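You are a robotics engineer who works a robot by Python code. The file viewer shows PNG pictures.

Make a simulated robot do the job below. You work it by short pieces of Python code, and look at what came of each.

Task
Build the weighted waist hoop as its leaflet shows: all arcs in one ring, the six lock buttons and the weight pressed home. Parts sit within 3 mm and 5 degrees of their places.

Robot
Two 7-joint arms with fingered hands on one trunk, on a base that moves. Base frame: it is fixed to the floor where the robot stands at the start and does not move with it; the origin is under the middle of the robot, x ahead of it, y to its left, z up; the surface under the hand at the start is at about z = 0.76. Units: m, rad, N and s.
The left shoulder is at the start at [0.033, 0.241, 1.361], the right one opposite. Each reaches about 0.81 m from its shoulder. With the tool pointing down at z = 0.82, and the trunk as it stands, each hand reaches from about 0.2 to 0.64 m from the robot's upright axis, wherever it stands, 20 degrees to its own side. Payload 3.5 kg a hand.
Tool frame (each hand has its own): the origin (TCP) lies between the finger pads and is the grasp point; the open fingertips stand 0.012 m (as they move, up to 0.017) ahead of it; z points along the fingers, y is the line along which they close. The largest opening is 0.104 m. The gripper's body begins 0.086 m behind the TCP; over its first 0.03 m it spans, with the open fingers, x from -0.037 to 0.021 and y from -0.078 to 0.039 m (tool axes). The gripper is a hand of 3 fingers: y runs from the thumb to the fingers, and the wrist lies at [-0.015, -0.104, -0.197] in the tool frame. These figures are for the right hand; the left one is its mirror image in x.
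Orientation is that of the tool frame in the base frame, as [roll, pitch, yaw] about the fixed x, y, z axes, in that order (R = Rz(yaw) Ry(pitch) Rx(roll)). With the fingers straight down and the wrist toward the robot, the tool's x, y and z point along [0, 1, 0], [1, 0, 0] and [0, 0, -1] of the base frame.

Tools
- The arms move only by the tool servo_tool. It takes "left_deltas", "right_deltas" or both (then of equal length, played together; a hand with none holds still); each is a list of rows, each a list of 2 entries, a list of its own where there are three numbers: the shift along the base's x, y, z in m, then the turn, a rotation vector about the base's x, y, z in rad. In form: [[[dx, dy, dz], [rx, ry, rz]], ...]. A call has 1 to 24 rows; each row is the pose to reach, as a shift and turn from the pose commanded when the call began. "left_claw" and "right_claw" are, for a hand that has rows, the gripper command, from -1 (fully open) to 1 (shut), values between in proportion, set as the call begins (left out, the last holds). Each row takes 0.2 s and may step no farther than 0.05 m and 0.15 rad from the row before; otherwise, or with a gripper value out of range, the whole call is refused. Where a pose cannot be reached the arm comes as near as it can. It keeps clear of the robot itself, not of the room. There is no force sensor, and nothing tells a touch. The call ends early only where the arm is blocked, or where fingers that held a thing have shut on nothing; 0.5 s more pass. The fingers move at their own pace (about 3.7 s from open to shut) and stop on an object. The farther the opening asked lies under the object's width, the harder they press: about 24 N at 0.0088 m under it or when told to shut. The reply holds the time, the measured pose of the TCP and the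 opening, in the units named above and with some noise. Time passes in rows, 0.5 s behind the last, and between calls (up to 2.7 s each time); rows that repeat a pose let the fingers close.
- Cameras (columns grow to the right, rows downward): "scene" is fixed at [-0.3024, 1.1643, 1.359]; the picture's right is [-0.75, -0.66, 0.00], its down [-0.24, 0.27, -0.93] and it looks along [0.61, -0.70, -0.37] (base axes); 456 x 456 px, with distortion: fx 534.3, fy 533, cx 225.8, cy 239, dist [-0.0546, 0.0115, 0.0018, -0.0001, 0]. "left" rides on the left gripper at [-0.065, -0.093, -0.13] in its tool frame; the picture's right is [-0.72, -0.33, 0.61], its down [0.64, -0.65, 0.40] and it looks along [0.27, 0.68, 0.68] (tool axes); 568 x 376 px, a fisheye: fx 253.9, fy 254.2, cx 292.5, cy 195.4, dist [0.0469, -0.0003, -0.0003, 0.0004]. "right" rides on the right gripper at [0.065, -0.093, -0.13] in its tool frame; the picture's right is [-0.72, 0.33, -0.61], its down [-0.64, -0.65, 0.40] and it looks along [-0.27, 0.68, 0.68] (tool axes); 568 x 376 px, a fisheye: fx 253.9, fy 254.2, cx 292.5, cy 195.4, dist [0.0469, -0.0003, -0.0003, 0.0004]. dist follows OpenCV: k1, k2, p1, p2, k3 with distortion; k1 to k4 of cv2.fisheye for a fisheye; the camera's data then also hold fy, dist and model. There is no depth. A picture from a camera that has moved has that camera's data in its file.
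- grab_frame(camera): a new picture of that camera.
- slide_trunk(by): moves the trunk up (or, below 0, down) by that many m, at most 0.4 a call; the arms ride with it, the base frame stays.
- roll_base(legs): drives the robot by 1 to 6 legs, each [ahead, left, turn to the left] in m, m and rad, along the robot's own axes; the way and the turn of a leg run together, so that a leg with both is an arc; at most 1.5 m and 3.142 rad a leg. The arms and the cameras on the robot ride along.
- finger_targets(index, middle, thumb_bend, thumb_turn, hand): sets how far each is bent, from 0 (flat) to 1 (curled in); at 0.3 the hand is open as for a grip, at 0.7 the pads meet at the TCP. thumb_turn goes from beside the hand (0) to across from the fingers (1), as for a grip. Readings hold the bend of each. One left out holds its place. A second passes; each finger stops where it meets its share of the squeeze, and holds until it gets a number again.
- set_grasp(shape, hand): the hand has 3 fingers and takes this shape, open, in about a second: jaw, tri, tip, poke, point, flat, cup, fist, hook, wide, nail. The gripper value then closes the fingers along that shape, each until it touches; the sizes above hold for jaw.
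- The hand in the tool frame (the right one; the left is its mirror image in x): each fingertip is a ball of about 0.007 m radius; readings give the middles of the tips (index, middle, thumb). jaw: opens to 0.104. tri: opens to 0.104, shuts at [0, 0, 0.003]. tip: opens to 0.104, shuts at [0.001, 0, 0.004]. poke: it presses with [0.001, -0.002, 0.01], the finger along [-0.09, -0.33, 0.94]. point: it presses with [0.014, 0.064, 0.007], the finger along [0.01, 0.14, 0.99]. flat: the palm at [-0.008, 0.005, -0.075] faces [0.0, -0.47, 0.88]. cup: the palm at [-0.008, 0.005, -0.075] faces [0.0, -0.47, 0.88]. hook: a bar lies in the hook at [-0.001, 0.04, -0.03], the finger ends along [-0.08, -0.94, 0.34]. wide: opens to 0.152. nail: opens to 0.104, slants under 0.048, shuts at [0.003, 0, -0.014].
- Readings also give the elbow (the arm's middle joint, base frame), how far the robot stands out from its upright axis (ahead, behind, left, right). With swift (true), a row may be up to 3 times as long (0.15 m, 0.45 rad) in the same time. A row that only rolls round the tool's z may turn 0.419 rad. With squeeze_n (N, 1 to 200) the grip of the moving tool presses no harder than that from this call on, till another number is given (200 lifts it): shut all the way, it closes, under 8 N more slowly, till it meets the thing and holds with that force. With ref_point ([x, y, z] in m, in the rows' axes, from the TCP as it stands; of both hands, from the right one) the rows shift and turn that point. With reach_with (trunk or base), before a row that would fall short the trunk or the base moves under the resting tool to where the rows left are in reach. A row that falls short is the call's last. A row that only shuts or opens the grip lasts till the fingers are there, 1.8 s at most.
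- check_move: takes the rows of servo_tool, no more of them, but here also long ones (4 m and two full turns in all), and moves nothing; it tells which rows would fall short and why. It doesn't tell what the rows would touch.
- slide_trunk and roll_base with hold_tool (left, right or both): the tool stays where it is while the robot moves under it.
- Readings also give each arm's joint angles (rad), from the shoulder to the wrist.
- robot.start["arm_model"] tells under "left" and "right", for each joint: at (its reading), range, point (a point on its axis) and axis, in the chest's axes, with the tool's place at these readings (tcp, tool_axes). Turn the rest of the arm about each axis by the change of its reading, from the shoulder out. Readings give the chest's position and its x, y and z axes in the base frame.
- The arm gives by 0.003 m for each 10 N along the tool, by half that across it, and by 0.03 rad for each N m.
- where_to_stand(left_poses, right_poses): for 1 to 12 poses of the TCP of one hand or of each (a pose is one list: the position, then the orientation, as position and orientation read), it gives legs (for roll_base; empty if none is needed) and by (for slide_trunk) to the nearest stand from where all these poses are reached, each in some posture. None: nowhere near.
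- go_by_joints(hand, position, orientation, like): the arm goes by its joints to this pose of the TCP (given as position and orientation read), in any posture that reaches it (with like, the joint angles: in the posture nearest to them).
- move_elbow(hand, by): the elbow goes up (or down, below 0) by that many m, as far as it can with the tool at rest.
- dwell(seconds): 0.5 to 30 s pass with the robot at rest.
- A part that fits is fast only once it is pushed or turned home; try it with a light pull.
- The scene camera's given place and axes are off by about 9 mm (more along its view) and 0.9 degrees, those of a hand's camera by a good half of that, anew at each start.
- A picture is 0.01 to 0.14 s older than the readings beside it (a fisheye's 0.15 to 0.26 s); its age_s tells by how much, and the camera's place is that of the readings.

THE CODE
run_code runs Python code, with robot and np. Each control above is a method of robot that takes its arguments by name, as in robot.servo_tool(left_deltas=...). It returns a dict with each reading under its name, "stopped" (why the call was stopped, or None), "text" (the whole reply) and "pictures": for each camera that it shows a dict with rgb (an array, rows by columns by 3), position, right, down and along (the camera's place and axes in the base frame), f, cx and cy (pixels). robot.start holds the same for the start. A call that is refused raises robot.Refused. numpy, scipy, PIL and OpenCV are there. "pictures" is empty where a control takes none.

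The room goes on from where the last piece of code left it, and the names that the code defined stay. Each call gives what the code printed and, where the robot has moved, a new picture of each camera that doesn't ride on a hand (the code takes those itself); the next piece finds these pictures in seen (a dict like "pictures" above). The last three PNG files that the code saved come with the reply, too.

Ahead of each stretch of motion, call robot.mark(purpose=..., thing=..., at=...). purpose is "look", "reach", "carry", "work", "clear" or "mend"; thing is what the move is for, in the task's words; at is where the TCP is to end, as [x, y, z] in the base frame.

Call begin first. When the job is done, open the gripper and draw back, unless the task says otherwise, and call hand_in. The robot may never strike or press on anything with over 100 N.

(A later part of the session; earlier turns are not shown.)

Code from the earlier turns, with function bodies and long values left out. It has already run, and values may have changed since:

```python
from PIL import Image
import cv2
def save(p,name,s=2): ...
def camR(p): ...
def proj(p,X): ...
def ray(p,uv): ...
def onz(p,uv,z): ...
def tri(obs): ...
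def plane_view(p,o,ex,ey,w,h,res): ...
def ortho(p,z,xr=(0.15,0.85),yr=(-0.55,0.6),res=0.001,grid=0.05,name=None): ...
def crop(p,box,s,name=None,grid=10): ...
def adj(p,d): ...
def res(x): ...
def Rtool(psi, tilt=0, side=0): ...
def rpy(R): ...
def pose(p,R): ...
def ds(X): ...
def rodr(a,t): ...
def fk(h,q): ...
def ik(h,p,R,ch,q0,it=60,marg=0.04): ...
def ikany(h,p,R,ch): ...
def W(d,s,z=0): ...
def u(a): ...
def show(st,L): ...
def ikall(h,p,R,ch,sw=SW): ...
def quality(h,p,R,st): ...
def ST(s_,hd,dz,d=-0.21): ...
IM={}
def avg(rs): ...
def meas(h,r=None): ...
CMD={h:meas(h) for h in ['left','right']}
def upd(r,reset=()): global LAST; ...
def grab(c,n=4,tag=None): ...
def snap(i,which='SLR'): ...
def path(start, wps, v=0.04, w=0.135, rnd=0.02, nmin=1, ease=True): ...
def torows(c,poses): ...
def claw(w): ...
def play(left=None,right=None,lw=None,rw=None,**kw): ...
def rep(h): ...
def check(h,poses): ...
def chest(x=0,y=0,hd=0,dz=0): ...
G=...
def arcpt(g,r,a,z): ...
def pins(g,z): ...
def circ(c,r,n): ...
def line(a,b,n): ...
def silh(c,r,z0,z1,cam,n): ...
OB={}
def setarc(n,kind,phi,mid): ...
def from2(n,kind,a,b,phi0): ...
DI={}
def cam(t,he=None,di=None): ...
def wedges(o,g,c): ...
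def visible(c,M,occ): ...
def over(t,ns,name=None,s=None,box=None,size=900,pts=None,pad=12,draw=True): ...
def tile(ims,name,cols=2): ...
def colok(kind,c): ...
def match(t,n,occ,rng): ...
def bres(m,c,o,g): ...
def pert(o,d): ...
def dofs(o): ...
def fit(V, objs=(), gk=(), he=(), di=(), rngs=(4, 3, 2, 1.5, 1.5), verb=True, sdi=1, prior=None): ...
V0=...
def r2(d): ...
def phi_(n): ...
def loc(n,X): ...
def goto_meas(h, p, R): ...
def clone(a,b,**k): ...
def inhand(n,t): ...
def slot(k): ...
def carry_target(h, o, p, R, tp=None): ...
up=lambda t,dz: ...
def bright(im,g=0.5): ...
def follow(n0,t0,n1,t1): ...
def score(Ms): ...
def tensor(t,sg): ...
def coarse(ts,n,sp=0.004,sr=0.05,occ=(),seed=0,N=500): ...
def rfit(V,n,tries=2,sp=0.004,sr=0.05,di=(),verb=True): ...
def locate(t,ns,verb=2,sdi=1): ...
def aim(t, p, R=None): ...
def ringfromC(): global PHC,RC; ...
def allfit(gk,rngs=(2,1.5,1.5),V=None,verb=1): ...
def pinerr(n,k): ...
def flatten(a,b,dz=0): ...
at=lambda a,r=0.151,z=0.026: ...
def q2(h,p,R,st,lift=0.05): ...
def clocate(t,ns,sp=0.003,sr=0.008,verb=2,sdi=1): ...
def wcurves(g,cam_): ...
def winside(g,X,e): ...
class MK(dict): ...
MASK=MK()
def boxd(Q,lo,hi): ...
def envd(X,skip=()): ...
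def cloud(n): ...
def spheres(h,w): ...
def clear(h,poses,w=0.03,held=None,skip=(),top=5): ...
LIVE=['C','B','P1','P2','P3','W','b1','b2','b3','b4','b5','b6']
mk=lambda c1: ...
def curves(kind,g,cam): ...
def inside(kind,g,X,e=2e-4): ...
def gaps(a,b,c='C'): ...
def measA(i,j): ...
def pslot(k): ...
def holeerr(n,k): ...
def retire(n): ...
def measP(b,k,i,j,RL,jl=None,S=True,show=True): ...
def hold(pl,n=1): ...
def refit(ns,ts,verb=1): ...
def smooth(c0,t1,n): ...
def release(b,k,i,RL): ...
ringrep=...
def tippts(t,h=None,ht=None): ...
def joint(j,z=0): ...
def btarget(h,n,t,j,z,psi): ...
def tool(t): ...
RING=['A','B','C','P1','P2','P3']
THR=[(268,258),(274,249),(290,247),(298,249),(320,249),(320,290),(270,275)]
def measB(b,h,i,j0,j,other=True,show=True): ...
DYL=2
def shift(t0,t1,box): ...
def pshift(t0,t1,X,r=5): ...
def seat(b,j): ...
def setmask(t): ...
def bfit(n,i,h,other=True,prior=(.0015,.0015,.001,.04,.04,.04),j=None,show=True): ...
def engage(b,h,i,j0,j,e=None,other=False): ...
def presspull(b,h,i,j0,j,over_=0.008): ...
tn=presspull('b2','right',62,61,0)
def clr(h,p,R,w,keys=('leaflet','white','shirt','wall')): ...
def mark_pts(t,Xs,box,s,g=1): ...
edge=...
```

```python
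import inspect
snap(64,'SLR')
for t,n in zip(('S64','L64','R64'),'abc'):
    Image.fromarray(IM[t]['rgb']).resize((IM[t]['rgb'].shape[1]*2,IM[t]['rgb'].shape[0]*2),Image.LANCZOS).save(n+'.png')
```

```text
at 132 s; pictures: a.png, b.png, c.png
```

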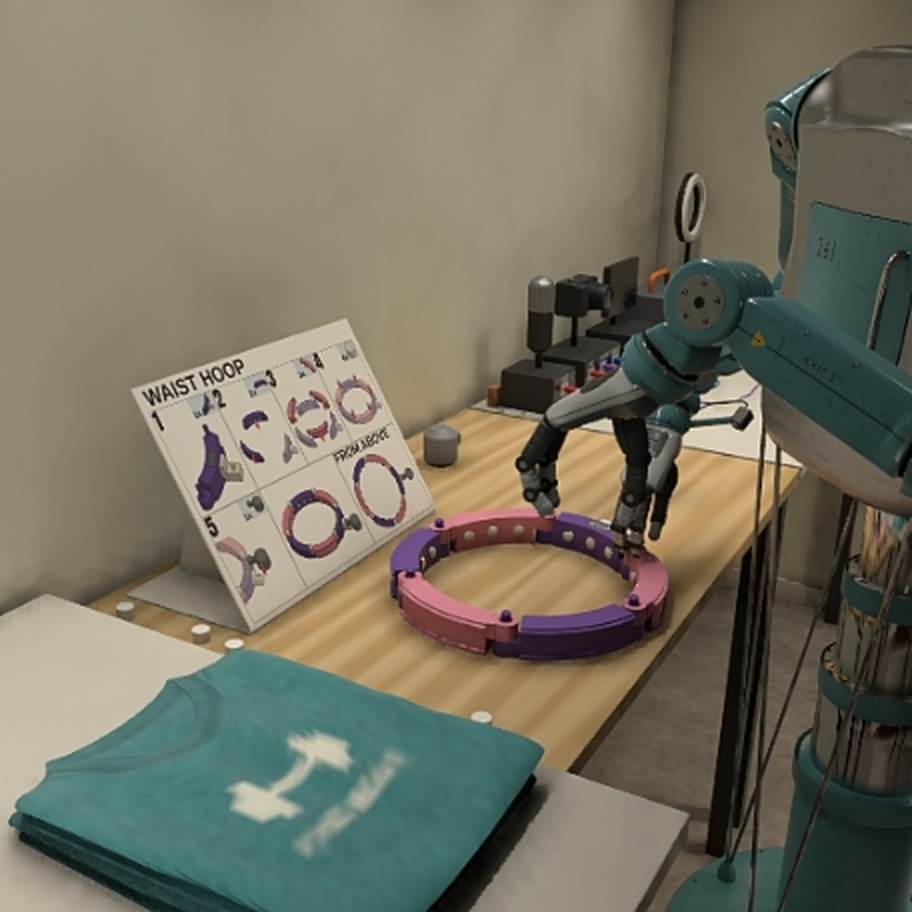

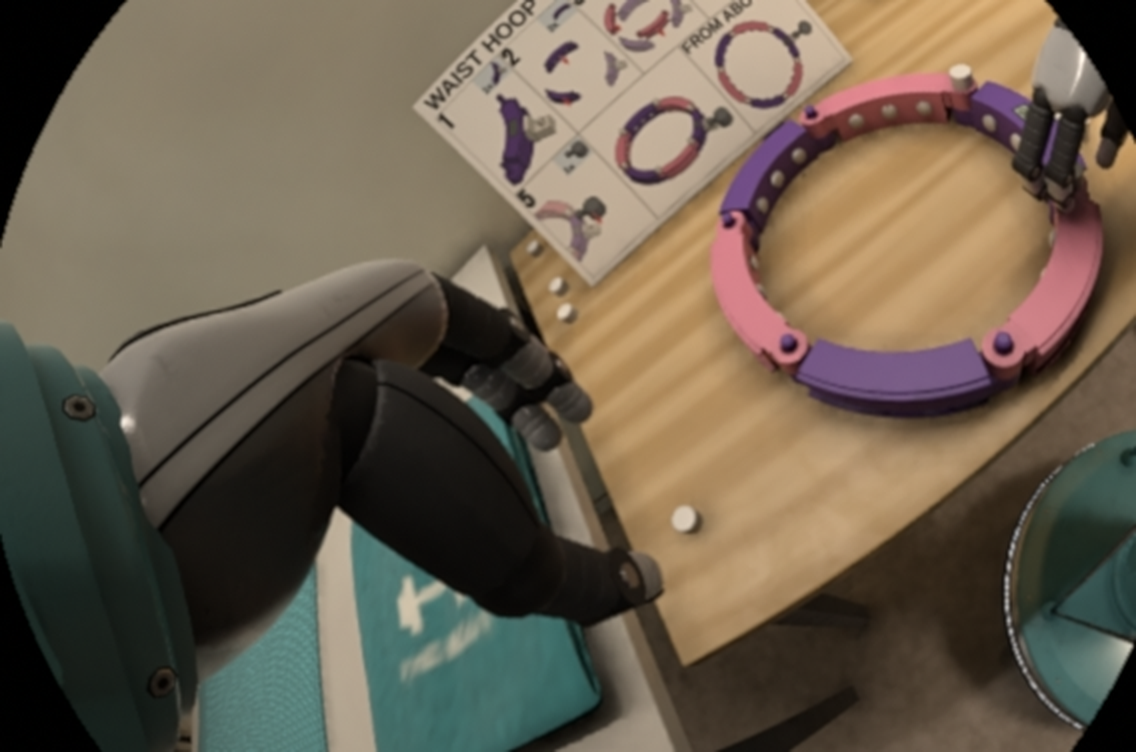

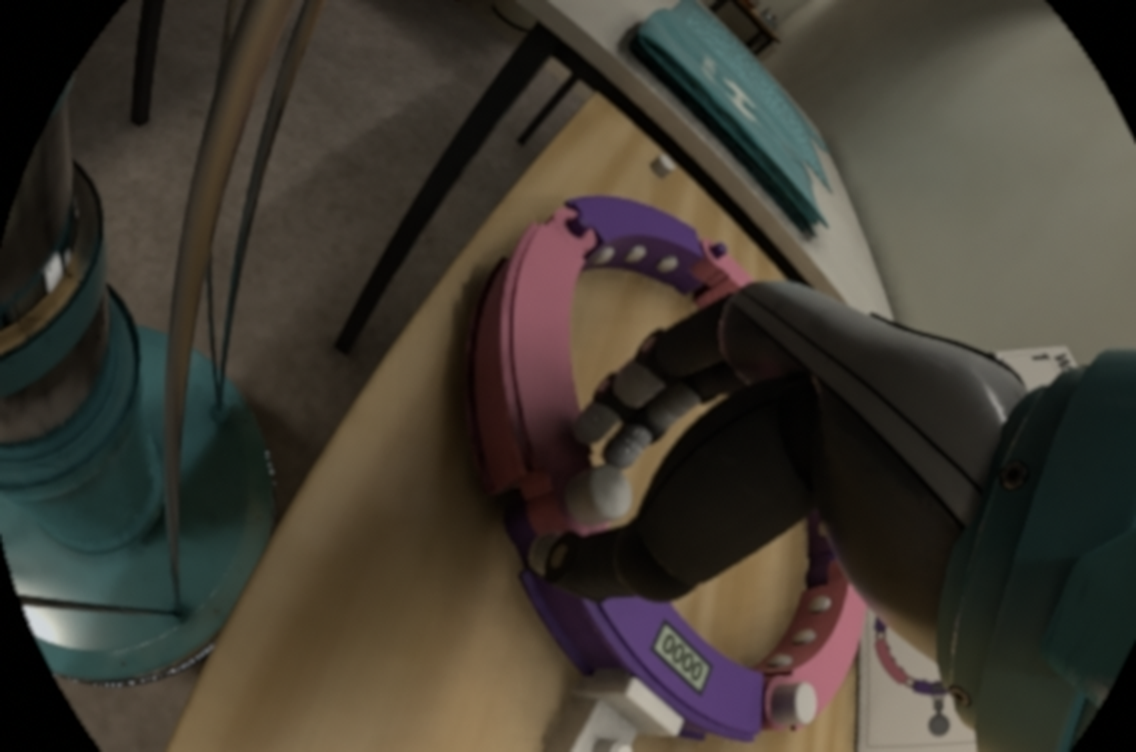

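```python
st0=(0.0336,0.0019,np.degrees(0.927),-0.051)
for b in ('b3','b4','b5','b6'): print(b,OB[b]['p'],ds(OB[b]['p']))
def scan(st,ps=range(-80,81,20)):
    for nm,p in [(b,OB[b]['p']+[0,0,.013]) for b in ('b3','b4','b5','b6')]+[('j%d'%j,joint(j,0.053)) for j in (2,3,4,5)]:
        print(nm,' '.join('%d:%.2f'%(a,q2('left',p,Rtool(a),st)) for a in ps))
scan(st0);print()
for st in [ST(.24,-35,-.21),ST(.24,-20,-.21)]: print(np.round(st,3));scan(st)
```

```text
b3 [0.5459 0.5536 0.7576] [0.401 0.431 0.758]
b4 [0.5989 0.5588 0.7576] [0.454 0.425 0.758]
b5 [0.7068 0.5862 0.7576] [0.565 0.43  0.758]
b6 [0.2572 0.481  0.7576] [0.103 0.419 0.758]
b3 -80:-1.57 -60:-1.42 -40:-1.25 -20:-1.09 0:-0.96 20:-0.87 40:-0.85 60:-0.89 80:-0.99
b4 -80:-1.79 -60:-1.63 -40:-1.46 -20:-1.30 0:-1.17 20:-1.09 40:-1.07 60:-1.12 80:-1.22
b5 -80:-2.28 -60:-2.12 -40:-1.95 -20:-1.79 0:-1.66 20:-1.58 40:-1.57 60:-1.62 80:-1.73
b6 -80:-0.38 -60:-0.25 -40:-0.10 -20:0.30 0:0.65 20:0.80 40:0.77 60:0.69 80:0.57
j2 -80:-0.90 -60:-0.73 -40:-0.58 -20:-0.46 0:-0.39 20:-0.39 40:-0.45 60:-0.57 80:-0.72
j3 -80:-0.76 -60:-0.60 -40:-0.44 -20:-0.29 0:-0.19 20:-0.15 40:-0.17 60:-0.26 80:-0.39
j4 -80:-0.18 -60:-0.03 -40:0.47 -20:0.59 0:0.63 20:0.60 40:0.53 60:0.42 80:0.28
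j5 -80:0.53 -60:0.64 -40:0.71 -20:0.50 0:0.28 20:0.09 40:-0.03 60:-0.05 80:0.05

[ -0.013   0.242 -35.     -0.21 ]
b3 -80:0.54 -60:0.52 -40:0.45 -20:0.42 0:0.40 20:0.33 40:0.33 60:0.31 80:0.21
b4 -80:0.66 -60:0.63 -40:0.57 -20:0.52 0:0.50 20:0.52 40:0.53 60:0.43 80:0.39
b5 -80:-0.21 -60:-0.04 -40:0.56 -20:0.85 0:0.80 20:0.89 40:0.98 60:0.74 80:0.56
b6 -80:0.02 -60:-0.03 -40:-0.10 -20:-0.17 0:-0.25 20:-0.32 40:-0.36 60:-0.38 80:-0.35
j2 -80:0.63 -60:0.49 -40:0.39 -20:0.36 0:0.38 20:0.44 40:0.35 60:0.33 80:0.28
j3 -80:0.31 -60:0.17 -40:0.05 -20:-0.03 0:-0.06 20:-0.02 40:0.08 60:0.20 80:0.26
j4 -80:-0.20 -60:-0.31 -40:-0.39 -20:-0.39 0:-0.39 20:-0.39 40:-0.31 60:-0.20 80:-0.09
j5 -80:-0.37 -60:-0.39 -40:-0.37 -20:-0.28 0:-0.30 20:-0.27 40:-0.12 60:0.08 80:0.23
[ -0.013   0.242 -20.     -0.21 ]
b3 -80:1.02 -60:0.90 -40:0.73 -20:0.58 0:0.48 20:0.44 40:0.46 60:0.46 80:0.34
b4 -80:0.72 -60:0.98 -40:0.97 -20:0.81 0:0.70 20:0.65 40:0.67 60:0.54 80:0.43
b5 -80:-0.31 -60:-0.14 -40:0.27 -20:0.67 0:0.86 20:0.92 40:0.88 60:0.73 80:0.40
b6 -80:-0.03 -60:-0.11 -40:-0.19 -20:-0.28 0:-0.34 20:-0.37 40:-0.36 60:-0.31 80:-0.24
j2 -80:0.91 -60:0.75 -40:0.65 -20:0.62 0:0.64 20:0.52 40:0.35 60:0.24 80:0.16
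j3 -80:0.49 -60:0.34 -40:0.22 -20:0.15 0:0.15 20:0.21 40:0.32 60:0.28 80:0.25
j4 -80:-0.08 -60:-0.20 -40:-0.29 -20:-0.33 0:-0.30 20:-0.22 40:-0.11 60:0.02 80:0.14
j5 -80:-0.17 -60:-0.22 -40:-0.21 -20:-0.22 0:-0.30 20:-0.27 40:-0.12 60:-0.02 80:0.08
at 132 s; pictures: none, as the robot has not moved
```

```python
def best(p,st,ps,h='left'):
    v=[(q2(h,p,Rtool(a),st),a) for a in ps];return max(v)
res=[]
for s_ in (0.1,0.14,0.18,0.22,0.25):
  for hd in (-40,-30,-20,-10):
    o=[]
    for dz in (-0.05,-0.1,-0.15,-0.21):
        st=ST(s_,hd,dz)
        a=min(best(OB['b3']['p']+[0,0,.013],st,(0,20))[0],best(joint(4,.053),st,range(-80,81,40))[0])
        b=min(best(OB['b4']['p']+[0,0,.013],st,(20,))[0],best(joint(3,.053),st,range(-80,81,40))[0])
        c=min(best(OB['b5']['p']+[0,0,.013],st,(-30,))[0],best(joint(2,.053),st,range(-80,81,40))[0])
        o.append('%.2f:(%.2f %.2f %.2f)'%(dz,a,b,c))
    print(s_,hd,*o)
```

```text
0.1 -40 -0.05:(0.37 0.58 -0.43) -0.10:(0.28 0.50 -0.30) -0.15:(0.17 0.45 -0.19) -0.21:(0.07 0.38 -0.08)
0.1 -30 -0.05:(0.42 0.74 -0.44) -0.10:(0.26 0.66 -0.31) -0.15:(0.13 0.54 -0.18) -0.21:(0.02 0.43 -0.06)
0.1 -20 -0.05:(0.45 0.69 -0.50) -0.10:(0.29 0.75 -0.36) -0.15:(0.15 0.61 -0.23) -0.21:(0.02 0.49 -0.09)
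0.1 -10 -0.05:(0.52 0.47 -0.60) -0.10:(0.35 0.83 -0.45) -0.15:(0.21 0.74 -0.32) -0.21:(0.07 0.60 -0.18)
0.14 -40 -0.05:(0.36 0.62 -0.35) -0.10:(0.20 0.56 -0.21) -0.15:(0.08 0.46 -0.10) -0.21:(-0.04 0.35 0.19)
0.14 -30 -0.05:(0.36 0.79 -0.37) -0.10:(0.20 0.63 -0.23) -0.15:(0.06 0.50 -0.10) -0.21:(-0.07 0.38 0.23)
0.14 -20 -0.05:(0.41 0.77 -0.44) -0.10:(0.24 0.73 -0.29) -0.15:(0.10 0.59 -0.16) -0.21:(-0.04 0.46 -0.02)
0.14 -10 -0.05:(0.50 0.56 -0.55) -0.10:(0.33 0.87 -0.40) -0.15:(0.18 0.73 -0.26) -0.21:(0.04 0.59 -0.11)
0.18 -40 -0.05:(0.30 0.68 -0.27) -0.10:(0.14 0.55 -0.13) -0.15:(0.01 0.42 -0.01) -0.21:(-0.12 0.31 0.49)
0.18 -30 -0.05:(0.33 0.78 -0.31) -0.10:(0.16 0.61 -0.16) -0.15:(0.01 0.48 -0.03) -0.21:(-0.13 0.36 0.49)
0.18 -20 -0.05:(0.39 0.82 -0.39) -0.10:(0.26 0.73 -0.24) -0.15:(0.11 0.59 -0.10) -0.21:(-0.04 0.46 0.30)
0.18 -10 -0.05:(0.49 0.61 -0.51) -0.10:(0.32 0.89 -0.35) -0.15:(0.21 0.74 -0.21) -0.21:(0.11 0.60 -0.06)
0.22 -40 -0.05:(0.30 0.69 -0.21) -0.10:(0.11 0.53 -0.07) -0.15:(-0.04 0.40 0.36) -0.21:(-0.19 0.28 0.53)
0.22 -30 -0.05:(0.32 0.78 -0.26) -0.10:(0.23 0.62 -0.11) -0.15:(0.08 0.48 0.23) -0.21:(-0.08 0.35 0.63)
0.22 -20 -0.05:(0.40 0.85 -0.35) -0.10:(0.32 0.75 -0.20) -0.15:(0.21 0.60 -0.05) -0.21:(0.07 0.47 0.46)
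0.22 -10 -0.05:(0.51 0.62 -0.48) -0.10:(0.33 0.92 -0.32) -0.15:(0.19 0.77 -0.18) -0.21:(0.09 0.63 -0.02)
0.25 -40 -0.05:(0.36 0.69 -0.17) -0.10:(0.18 0.53 -0.02) -0.15:(0.03 0.40 0.50) -0.21:(-0.13 0.28 0.58)
0.25 -30 -0.05:(0.32 0.80 -0.23) -0.10:(0.30 0.63 -0.08) -0.15:(0.16 0.49 0.37) -0.21:(0.01 0.36 0.71)
0.25 -20 -0.05:(0.41 0.85 -0.33) -0.10:(0.31 0.77 -0.17) -0.15:(0.24 0.63 -0.03) -0.21:(0.16 0.49 0.54)
0.25 -10 -0.05:(0.53 0.61 -0.46) -0.10:(0.36 0.93 -0.30) -0.15:(0.21 0.80 -0.16) -0.21:(0.07 0.66 -0.00)
at 132 s; pictures: none, as the robot has not moved
```

```python
p=OB['b5']['p']+[0,0,.013]
for side in (-20,-15,-10,-5,0,5,10,15,20):
    print(side,' '.join('%d:%.3f%s'%((a,)+(lambda x:(x[0],x[1][:2]))(clr('left',p-0.0025*Rtool(a,0,side)[:,0],Rtool(a,0,side),0.036))) for a in range(-60,41,10)))
print(Rtool(0,0,10)[:,2])
```

```text
-20 -60:-0.037wa -50:-0.015wa -40:-0.004wa -30:-0.005wa -20:-0.005wa -10:-0.003wa 0:-0.001wa 10:0.003wa 20:0.008wa 30:0.002le 40:-0.007le
-15 -60:-0.022wa -50:-0.001wa -40:0.001wa -30:-0.001wa -20:-0.001wa -10:-0.001wa 0:0.001wa 10:0.004wa 20:0.005le 30:-0.003le 40:-0.013le
-10 -60:-0.006wa -50:0.010wa -40:0.006wa -30:0.004wa -20:0.002wa -10:0.001wa 0:0.002wa 10:0.004wa 20:0.002le 30:-0.008le 40:-0.021le
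-5 -60:0.010wa -50:0.016wa -40:0.012wa -30:0.008wa -20:0.006wa -10:0.004wa 0:0.003wa 10:0.004wa 20:-0.002le 30:-0.014le 40:-0.028le
0 -60:0.016wh -50:0.018wh -40:0.016wa -30:0.011wa -20:0.008wa -10:0.006wa 0:0.005wa 10:0.004wa 20:-0.007le 30:-0.020le 40:-0.028le
5 -60:0.016wh -50:0.019wh -40:0.019wa -30:0.014wa -20:0.011wa -10:0.008wa 0:0.006wa 10:0.000le 20:-0.011le 30:-0.027le 40:-0.030le
10 -60:0.017wh -50:0.020wh -40:0.022wa -30:0.017wa -20:0.013wa -10:0.009le 0:-0.001le 10:-0.012le 20:-0.023le 30:-0.031le 40:-0.033le
15 -60:0.018wh -50:0.021wh -40:0.025le -30:0.020le -20:0.009le -10:-0.002le 0:-0.013le 10:-0.024le 20:-0.034le 30:-0.034le 40:-0.027le
20 -60:0.018wh -50:0.022wh -40:0.018le -30:0.011le -20:-0.000le -10:-0.012le 0:-0.025le 10:-0.036le 20:-0.037le 30:-0.029le 40:-0.029le
[ 0.      0.1736 -0.9848]
at 132 s; pictures: none, as the robot has not moved
```

```python
Rg6=Rtool(0)
DI['L64']=DI['L60'].copy();locate('L64',RING+['b6'],verb=1,sdi=2)
print(tool('L64')[0]-CMD['left'][0],OB['b6']['p'])
g6=OB['b6']['p']+[0,0,.013]-0.0025*Rg6[:,0]
plL=path(CMD['left'],[(g6+[0,0,.09],Rg6),(g6+[0,0,.04],Rg6,0.03)])
plR=path(CMD['right'],[up(CMD['right'],0.045)+(0.025,),(np.array([0.39,0.06,0.93]),Rtool(95))])
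clear('left',plL,w=.056);clear('right',plR[2:],w=.04);check('left',plL);check('right',plR);print(len(plL),len(plR))
```

```text
L64/A:64,0.27 L64/B:77,0.44 L64/C:53,0.78 L64/P1:91,0.32 L64/P2:37,0.82 L64/P3:81,0.25 L64/b1:46,0.70 L64/b2:30,0.75 L64/b6:43,0.18
[ 0.0012 -0.0015  0.0042] [0.2572 0.481  0.7576]
clearance [('b6', (0.035, 7, 2)), ('white', (0.059, 7, 2)), ('shirt', (0.077, 7, 10)), ('P3', (0.102, 7, 3)), ('B', (0.111, 7, 0))]
clearance [('b2', (0.034, 0, 0)), ('C', (0.041, 0, 0)), ('P2', (0.046, 0, 0)), ('B', (0.119, 0, 3)), ('b1', (0.119, 2, 1))]
every row is in reach
left fingertips at the last pose, as now bent (base frame): [[0.292, 0.473, 0.808], [0.292, 0.491, 0.808], [0.221, 0.479, 0.809]]
every row is in reach
right fingertips at the last pose, as now bent (base frame): [[0.381, 0.087, 0.927], [0.398, 0.089, 0.927], [0.392, 0.033, 0.928]]
8 7
at 132 s; pictures: scene
```

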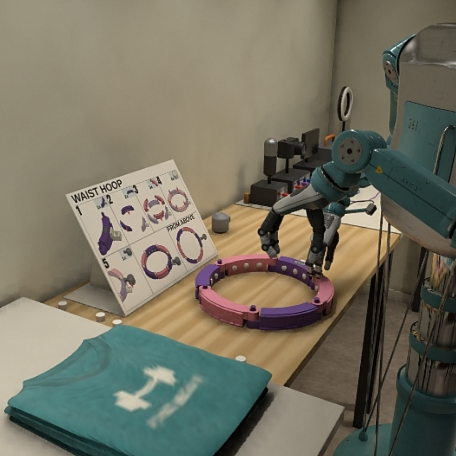

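```python
robot.mark(purpose='reach',thing='lock button',at=g6.tolist())
r=play(left=hold(plL),right=hold(plR),lw=0.038)
snap(65,'SLR')
for t,n in zip(('L65','R65'),'ab'):
    Image.fromarray(IM[t]['rgb']).resize((1136,752),Image.LANCZOS).save(n+'.png')
```

```text
left t 134.1 p [0.2578 0.4792 0.811 ] err mm [0.6 0.7 0.4] mrad [ 3.  -6.6  3.2] w 0.0384 q [0.663, 0.349, -0.867, 1.138, 0.995, -0.796, -0.538] el [-0.0916, 0.3769, 1.0802] chest z 1.3122
right t 134.1 p [0.3889 0.0613 0.9327] err mm [-1.1  1.3  2.7] mrad [-2.5 -1.2 -0.7] w 0.04 q [-0.565, 0.841, 0.072, 2.449, 0.813, -1.007, -0.187] el [0.3773, -0.3172, 1.1347] chest z 1.3122
at 134 s; pictures: scene, a.png, b.png
```

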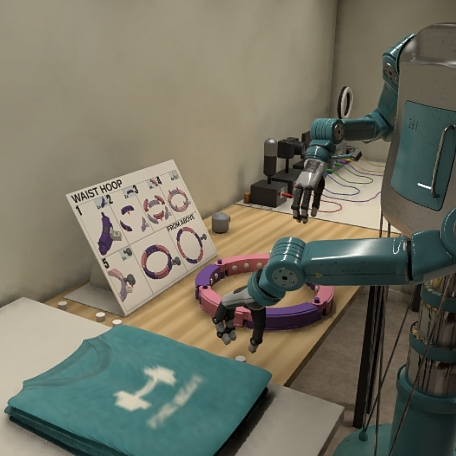

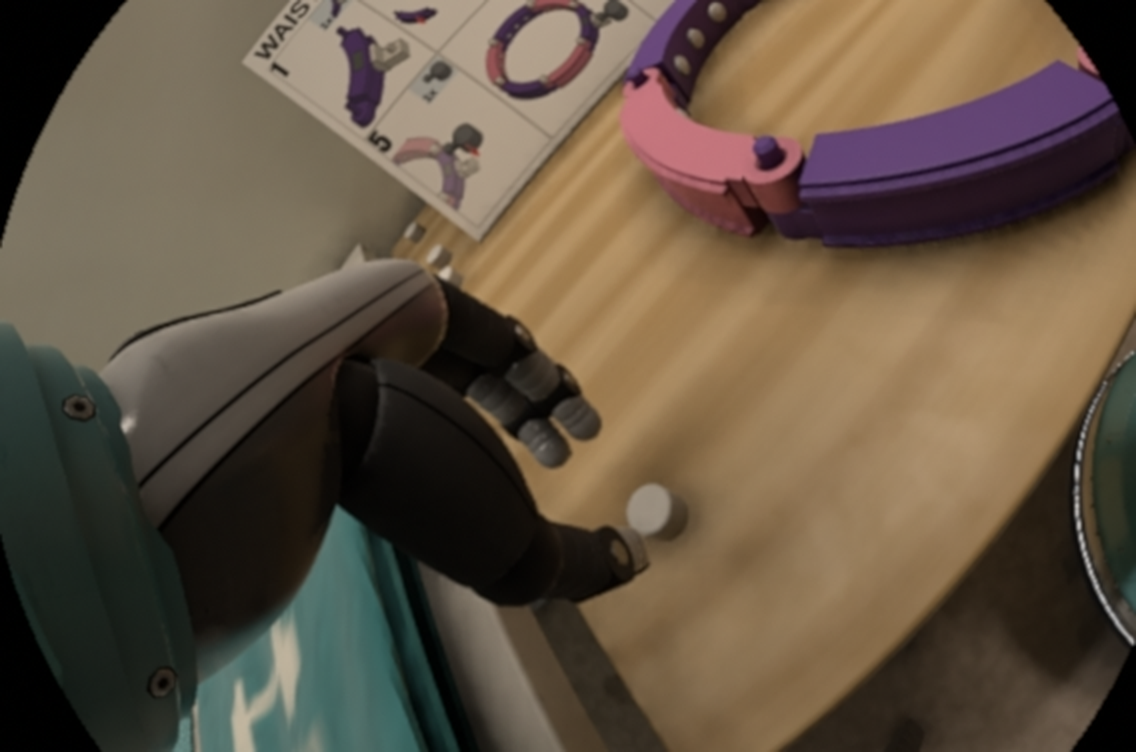

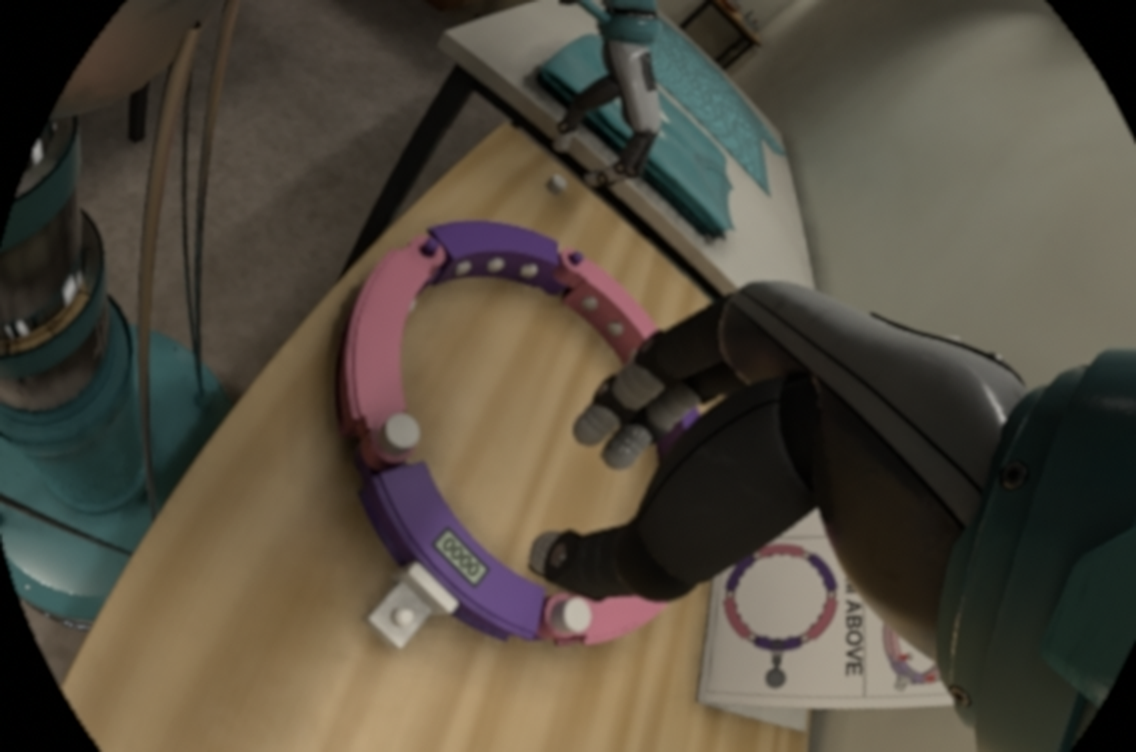

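```python
clocate('L65',['B','P3','A','b6'],verb=1,sdi=2);clocate('R65',['B','P2','P3','C','b6'],verb=1,sdi=2)
V0['L65']=['B','P3','A','b6'];V0['R65']=RING+['b6'];V0['L64']=RING+['b6']
over('R65',RING+['b6'],'a.png');over('L65',['B','P3','A','b6'],'b.png')
```

```text
L65/B:170,0.29 L65/P3:94,0.31 L65/A:46,0.19 L65/b6:39,0.48
R65/B:85,0.36 R65/P2:57,0.89 R65/P3:55,0.21 R65/C:29,0.36 R65/b6:45,0.16
at 134 s; pictures: a.png, b.png
```

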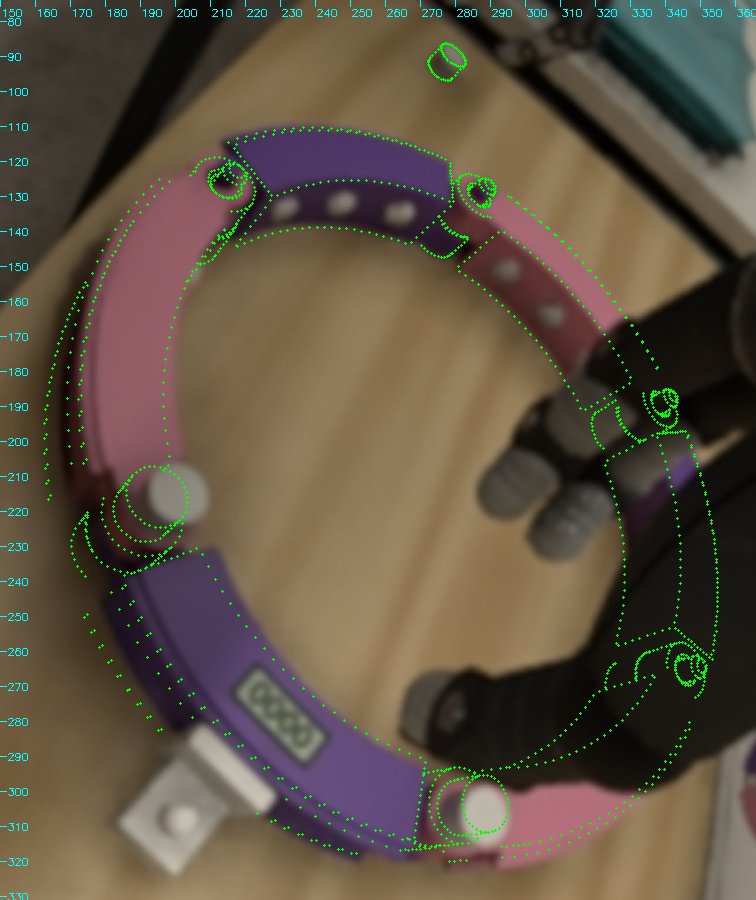

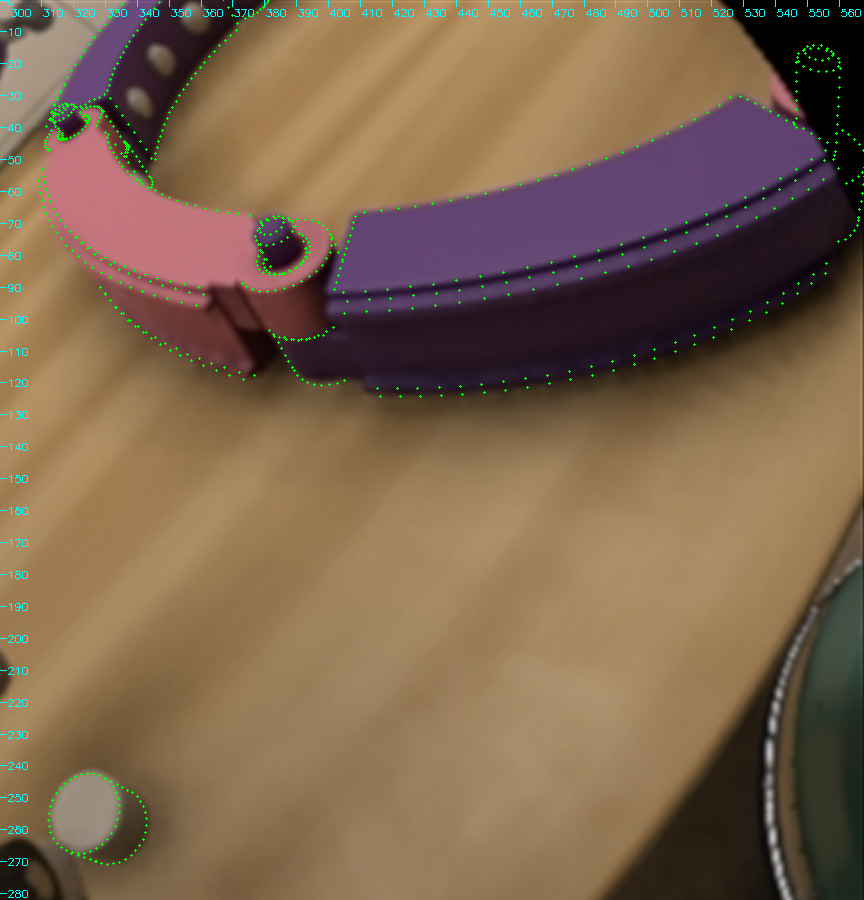

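```python
for n in RING: OB[n+'_a']=dict(OB[n])
for t in list(V0):
    if t not in('L65','R65','L64'): V0[t]=[m+'_a' if m in RING else m for m in V0[t]]
DI['L64']=DI['L60'].copy()
print(shift('L60','L64',[330,248,356,272]),shift('L60','L64',[300,40,370,100]))
V0['S64']=list(RING);V0['L64']=RING+['b3','b4','b5','b6']
fit({'L64':RING,'S64':RING},RING,rngs=(5,4,3,2,1.5),verb=1)
DI['R65']=np.zeros(6);clocate('R65',['B','P2','P3','C','b6','b1'],verb=2,sdi=2)
over('R65',RING+['b6'],'a.png');over('L64',RING,'b.png');over('S64',RING,'c.png')
```

```text
[-0.01 -0.1 ] [ 0.04 -0.03]
L64/A:65,0.11 L64/B:83,0.09 L64/C:56,0.09 L64/P1:85,0.10 L64/P2:66,0.34 L64/P3:82,0.15 L64/b1:46,0.20 L64/b2:24,0.55 S64/A:64,0.20 S64/B:86,0.13 S64/C:105,0.13 S64/P1:113,0.15 S64/P2:72,0.44 S64/P3:70,0.14 S64/b1:43,0.62 S64/b2:33,0.42
A [0.5382 0.2849 0.7576] [ 0.    0.   28.87] sd [0.33 0.35 4.75]
B [0.2761 0.2965 0.7576] [  0.     0.   146.92] sd [0.13 0.17 2.39]
C [0.4028 0.0669 0.7576] [  0.     0.   -95.99] sd [0.43 0.27 5.68]
P1 [0.5354 0.1342 0.7576] [  0.     0.   -30.71] sd [0.26 0.33 5.36]
P2 [0.2753 0.1445 0.7576] [   0.      0.   -146.89] sd [0.31 0.45 4.36]
P3 [0.4103 0.3657 0.7576] [ 0.    0.   87.03] sd [0.29 0.15 3.01]
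b1 [0.4797 0.0791 0.7978] [0. 0. 0.] sd [0.52 0.51]
b2 [0.328  0.0884 0.7978] [0. 0. 0.] sd [0.58 0.8 ]
R65/B:91,0.16 R65/P2:67,0.28 R65/P3:56,0.12 R65/C:53,0.14 R65/b6:45,0.17 R65/b1:17,0.21
 R65 [-1.24 -0.61 -0.63 -0.78  2.55 -0.98] sd [0.62 0.59 0.35 1.47 1.6  1.27]
at 134 s; pictures: a.png, b.png, c.png
```

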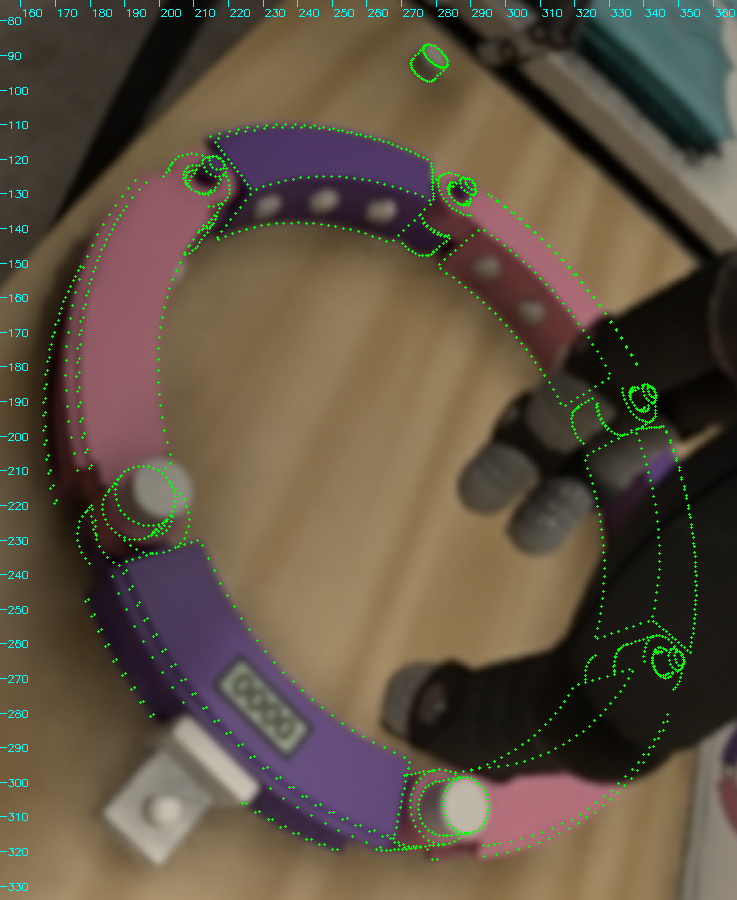

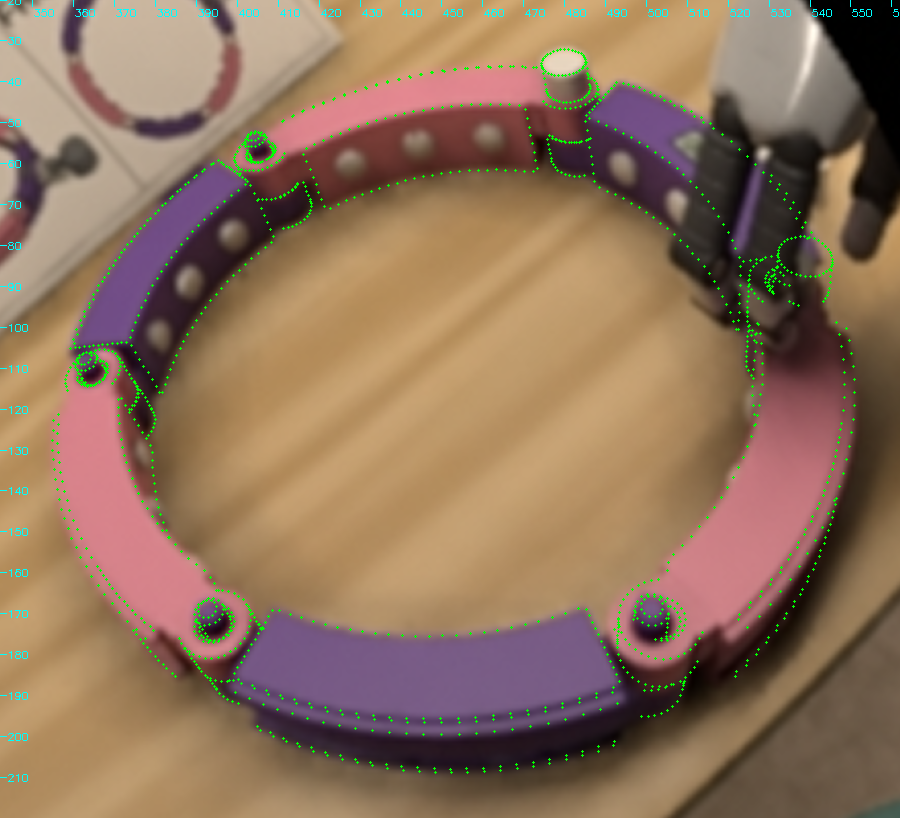

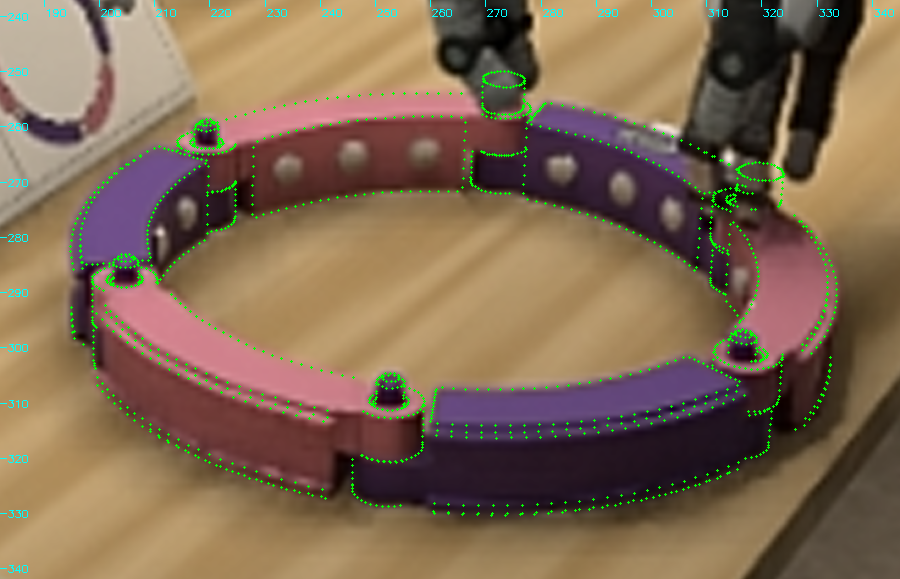

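```python
OB['b2']['p']=joint(0,0.0402);OB['b1']['p']=joint(1,0.0402)
V0['L64']=['A','B','C','P1','P2','P3','b1','b3','b4','b5','b6'];V0['S64']=['A','B','C','P1','P2','P3'];V0['R65']=['B','C','P1','P2','P3','b1','b2','b6']
MASK['L64']=[[(503,0),(568,0),(568,110),(503,110)]];MASK['S64']=[[(305,230),(340,230),(340,278),(305,278)]]
refit(RING+['b6'],['L64','S64','R65','L65']);refit(RING+['b6'],['L64','S64','R65','L65']);ringrep()
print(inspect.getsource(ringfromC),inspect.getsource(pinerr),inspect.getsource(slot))
def hinge():
    o=['C','P1','A','P3','B','P2'];print('hinge angles',[round((phi_(o[(k+1)%6])-phi_(o[k])-60+180)%360-180,1) for k in range(6)])
    J=np.array([joint(j)[:2] for j in range(6)]);c=J.mean(0);print('centre',c,'radii',np.round(np.linalg.norm(J-c,axis=1)*1e3,1))
hinge();print(DI['L64']-DI['L60'])
```

```text
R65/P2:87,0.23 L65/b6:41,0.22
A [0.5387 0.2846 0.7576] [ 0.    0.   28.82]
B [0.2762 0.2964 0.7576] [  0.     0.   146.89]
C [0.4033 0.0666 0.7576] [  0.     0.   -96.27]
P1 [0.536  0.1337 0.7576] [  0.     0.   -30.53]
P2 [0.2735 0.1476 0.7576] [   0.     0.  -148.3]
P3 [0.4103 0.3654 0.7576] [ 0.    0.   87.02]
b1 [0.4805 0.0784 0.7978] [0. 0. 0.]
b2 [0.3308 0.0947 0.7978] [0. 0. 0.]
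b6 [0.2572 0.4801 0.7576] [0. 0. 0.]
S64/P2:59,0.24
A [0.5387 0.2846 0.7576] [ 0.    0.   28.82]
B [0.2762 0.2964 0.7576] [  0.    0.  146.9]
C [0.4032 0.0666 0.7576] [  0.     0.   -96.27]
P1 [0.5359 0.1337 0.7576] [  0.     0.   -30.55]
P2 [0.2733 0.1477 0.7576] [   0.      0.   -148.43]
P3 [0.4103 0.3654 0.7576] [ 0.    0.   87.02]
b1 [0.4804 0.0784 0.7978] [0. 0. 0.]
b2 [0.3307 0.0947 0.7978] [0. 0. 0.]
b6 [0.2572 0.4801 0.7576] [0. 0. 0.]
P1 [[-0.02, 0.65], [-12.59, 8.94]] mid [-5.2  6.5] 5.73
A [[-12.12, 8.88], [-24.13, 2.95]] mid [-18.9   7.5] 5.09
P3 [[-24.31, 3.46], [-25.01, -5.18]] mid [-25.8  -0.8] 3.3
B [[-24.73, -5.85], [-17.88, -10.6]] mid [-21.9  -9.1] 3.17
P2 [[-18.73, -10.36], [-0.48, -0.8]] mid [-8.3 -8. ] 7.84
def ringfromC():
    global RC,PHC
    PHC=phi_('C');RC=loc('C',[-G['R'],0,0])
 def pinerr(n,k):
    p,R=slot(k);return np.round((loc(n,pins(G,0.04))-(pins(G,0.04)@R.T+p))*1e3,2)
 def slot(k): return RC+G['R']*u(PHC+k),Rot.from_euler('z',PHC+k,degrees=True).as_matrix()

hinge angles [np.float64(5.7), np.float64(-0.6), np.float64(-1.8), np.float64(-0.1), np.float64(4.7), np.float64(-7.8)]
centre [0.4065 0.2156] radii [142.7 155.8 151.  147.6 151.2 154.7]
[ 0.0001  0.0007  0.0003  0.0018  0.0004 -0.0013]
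at 134 s; pictures: none, as the robot has not moved
```

```python
g6=OB['b6']['p']+[0,0,.013]-0.0025*Rg6[:,0]
tg=aim('L65',g6,Rg6);print(tg[0],g6,tool('L65')[0]-meas('left')[0])
r=play(left=path(CMD['left'],[tg+(0.02,)]))
r=play(left=[tg],lw=0);print(r['left_fingertips'],r['left_width'])
grab('left',10,'L66');snap(66,'R')
tile([bright(crop(IM['L66'],[240,190,350,295],7),.6),bright(crop(IM['R66'],[255,65,305,110],15),.6)],'a.png')
```

```text
[0.2562 0.4766 0.77  ] [0.2572 0.4776 0.7706] [0.0004 0.0003 0.0002]
left t 135.2 p [0.2567 0.4764 0.7713] err mm [ 0.5 -0.2  1.3] mrad [ 3.  -6.6  3.2] w 0.0388 q [0.654, 0.278, -0.866, 0.953, 1.061, -0.7, -0.689] el [-0.0735, 0.362, 1.076] chest z 1.3122
left t 137.2 p [0.2566 0.4768 0.7712] err mm [0.4 0.2 1.2] mrad [ 5.  -6.6  3.2] w 0.013 q [0.654, 0.279, -0.866, 0.953, 1.061, -0.698, -0.691] el [-0.0735, 0.362, 1.076] chest z 1.3122
[[-0.0044, 0.0112, 0.003], [0.0122, 0.0117, 0.0037], [-0.0012, -0.0159, 0.0028]] 0.013
at 137 s; pictures: scene, a.png
```

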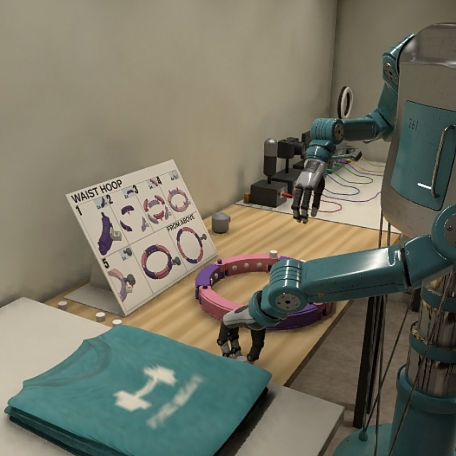

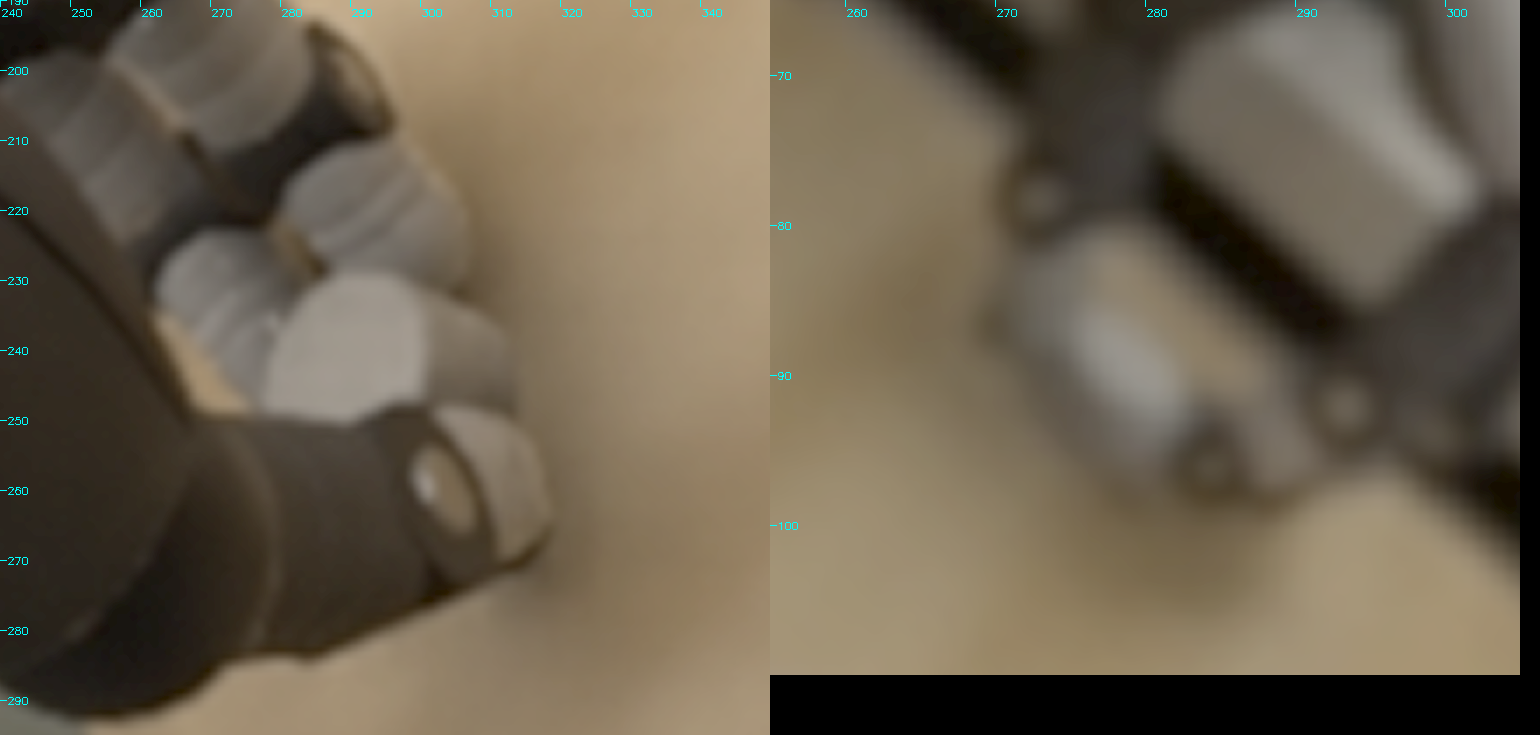

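```python
print(THR,[(585-x,y-DYL) for x,y in THR])
setmask('L66');DI['L66']=DI['L65'].copy();clocate('L66',['B','P3','A'],verb=2,sdi=2)
clone('b6','b6_66');OB['b6_66']['p']=OB['b6']['p']+Rg6@[0.001,-0.002,0]
bfit('b6_66',66,'left',False);print(OB['b6_66']['p']-OB['b6']['p'],tool('L66')[0])
```

```text
[(268, 258), (274, 249), (290, 247), (298, 249), (320, 249), (320, 290), (270, 275)] [(317, 256), (311, 247), (295, 245), (287, 247), (265, 247), (265, 288), (315, 273)]
L66/B:138,0.15 L66/P3:114,0.15 L66/A:23,0.17
 L66 [ 0.66  0.04 -0.25 -0.22 -0.2  -0.96] sd [0.3  0.28 0.37 1.18 1.25 1.19]
L66g/b6_66:24,0.34
b6_66 [0.255  0.4804 0.7576] [0. 0. 0.] sd [0.16 0.16]
in hand [ 3.2 -1.8 13.4] axis [0. 0. 1.]
[-0.0022  0.0003  0.    ] [0.2568 0.4772 0.771 ]
at 137 s; pictures: a.png
```

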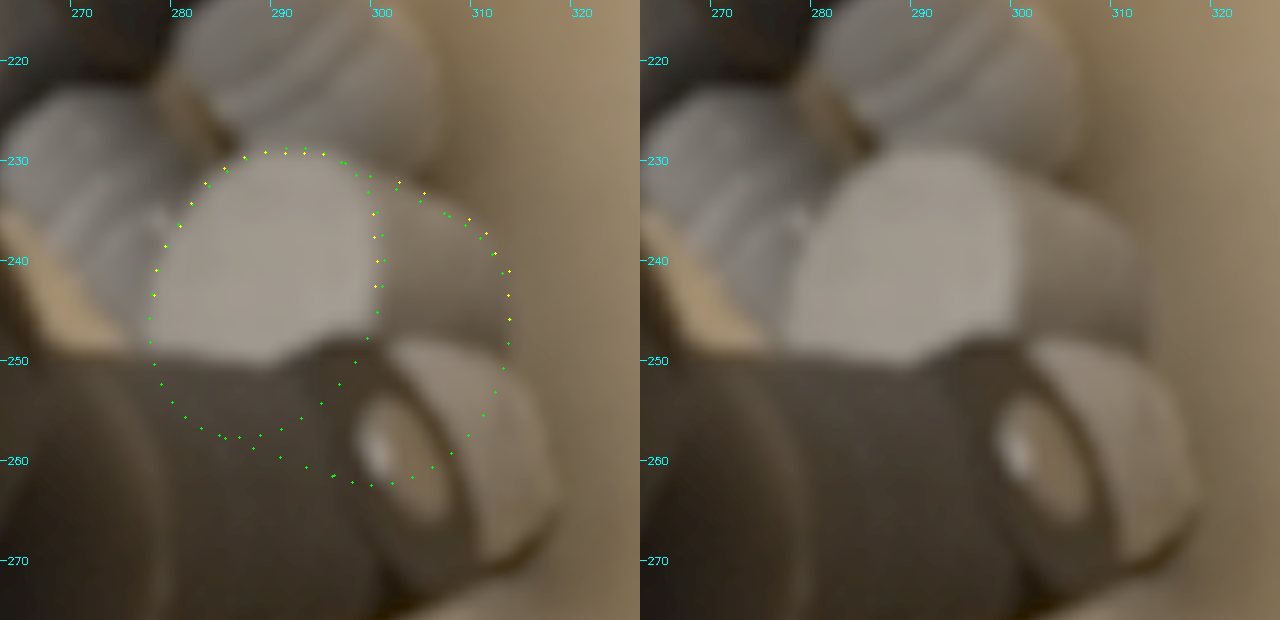

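```python
OB['b6_66']['flat']=False;retire('b6')
t1=btarget('left','b6_66','L66',5,0.056,-45);c0=CMD['left']
pl=path(c0,[up(c0,0.075)+(0.035,),up(t1,0.03),t1+(0.018,)])
m=clear('left',pl,w=.013,held=('b6_66','L66'));r=check('left',pl);print(len(pl))
if 'every row is in reach' in r['text'] and m>0:
    robot.mark(purpose='carry',thing='lock button',at=t1[0].tolist())
    r=play(left=hold(pl));print(r['left_fingertips'])
    grab('left',10,'L67');snap(67,'RS');DI['R66']=DI['R65'].copy()
    measB('b6','left',67,66,5,other=True)
    tile([IM['L67']['rgb'],IM['R67']['rgb']],'b.png')
```

```text
clearance [('B', (0.007, 12, 37)), ('P2', (0.015, 12, 37)), ('white', (0.057, 0, 4)), ('P3', (0.062, 6, 1)), ('shirt', (0.069, 0, 9))]
every row is in reach
left fingertips at the last pose, as now bent (base frame): [[0.255, 0.207, 0.824], [0.267, 0.219, 0.823], [0.238, 0.23, 0.824]]
13
left t 140.4 p [0.2507 0.2177 0.8265] err mm [ 0.4 -0.4  0.5] mrad [-1.7  2.5  1.6] w 0.0119 q [0.555, 0.279, -1.175, 1.59, 0.977, -1.035, -0.73] el [-0.0901, 0.3358, 1.0547] chest z 1.3122
[[-0.0072, 0.0118, 0.0042], [0.0122, 0.0117, 0.0037], [-0.0002, -0.0155, 0.0032]]
if unmoved [-1.81 -1.42 55.41]
L67g/b6_67:23,0.24 R67g/b6_67:42,0.53
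b6_67 [0.2496 0.2212 0.8127] [ -2.97   2.92 -45.32] sd [ 0.34  0.28  0.3  23.5  16.83]
in hand [ 3.  -2.5 13.7] axis [0.073 0.    0.997]
base-pin mm [-2.37 -1.03 55.09]
at 140 s; pictures: scene, a.png, b.png
```

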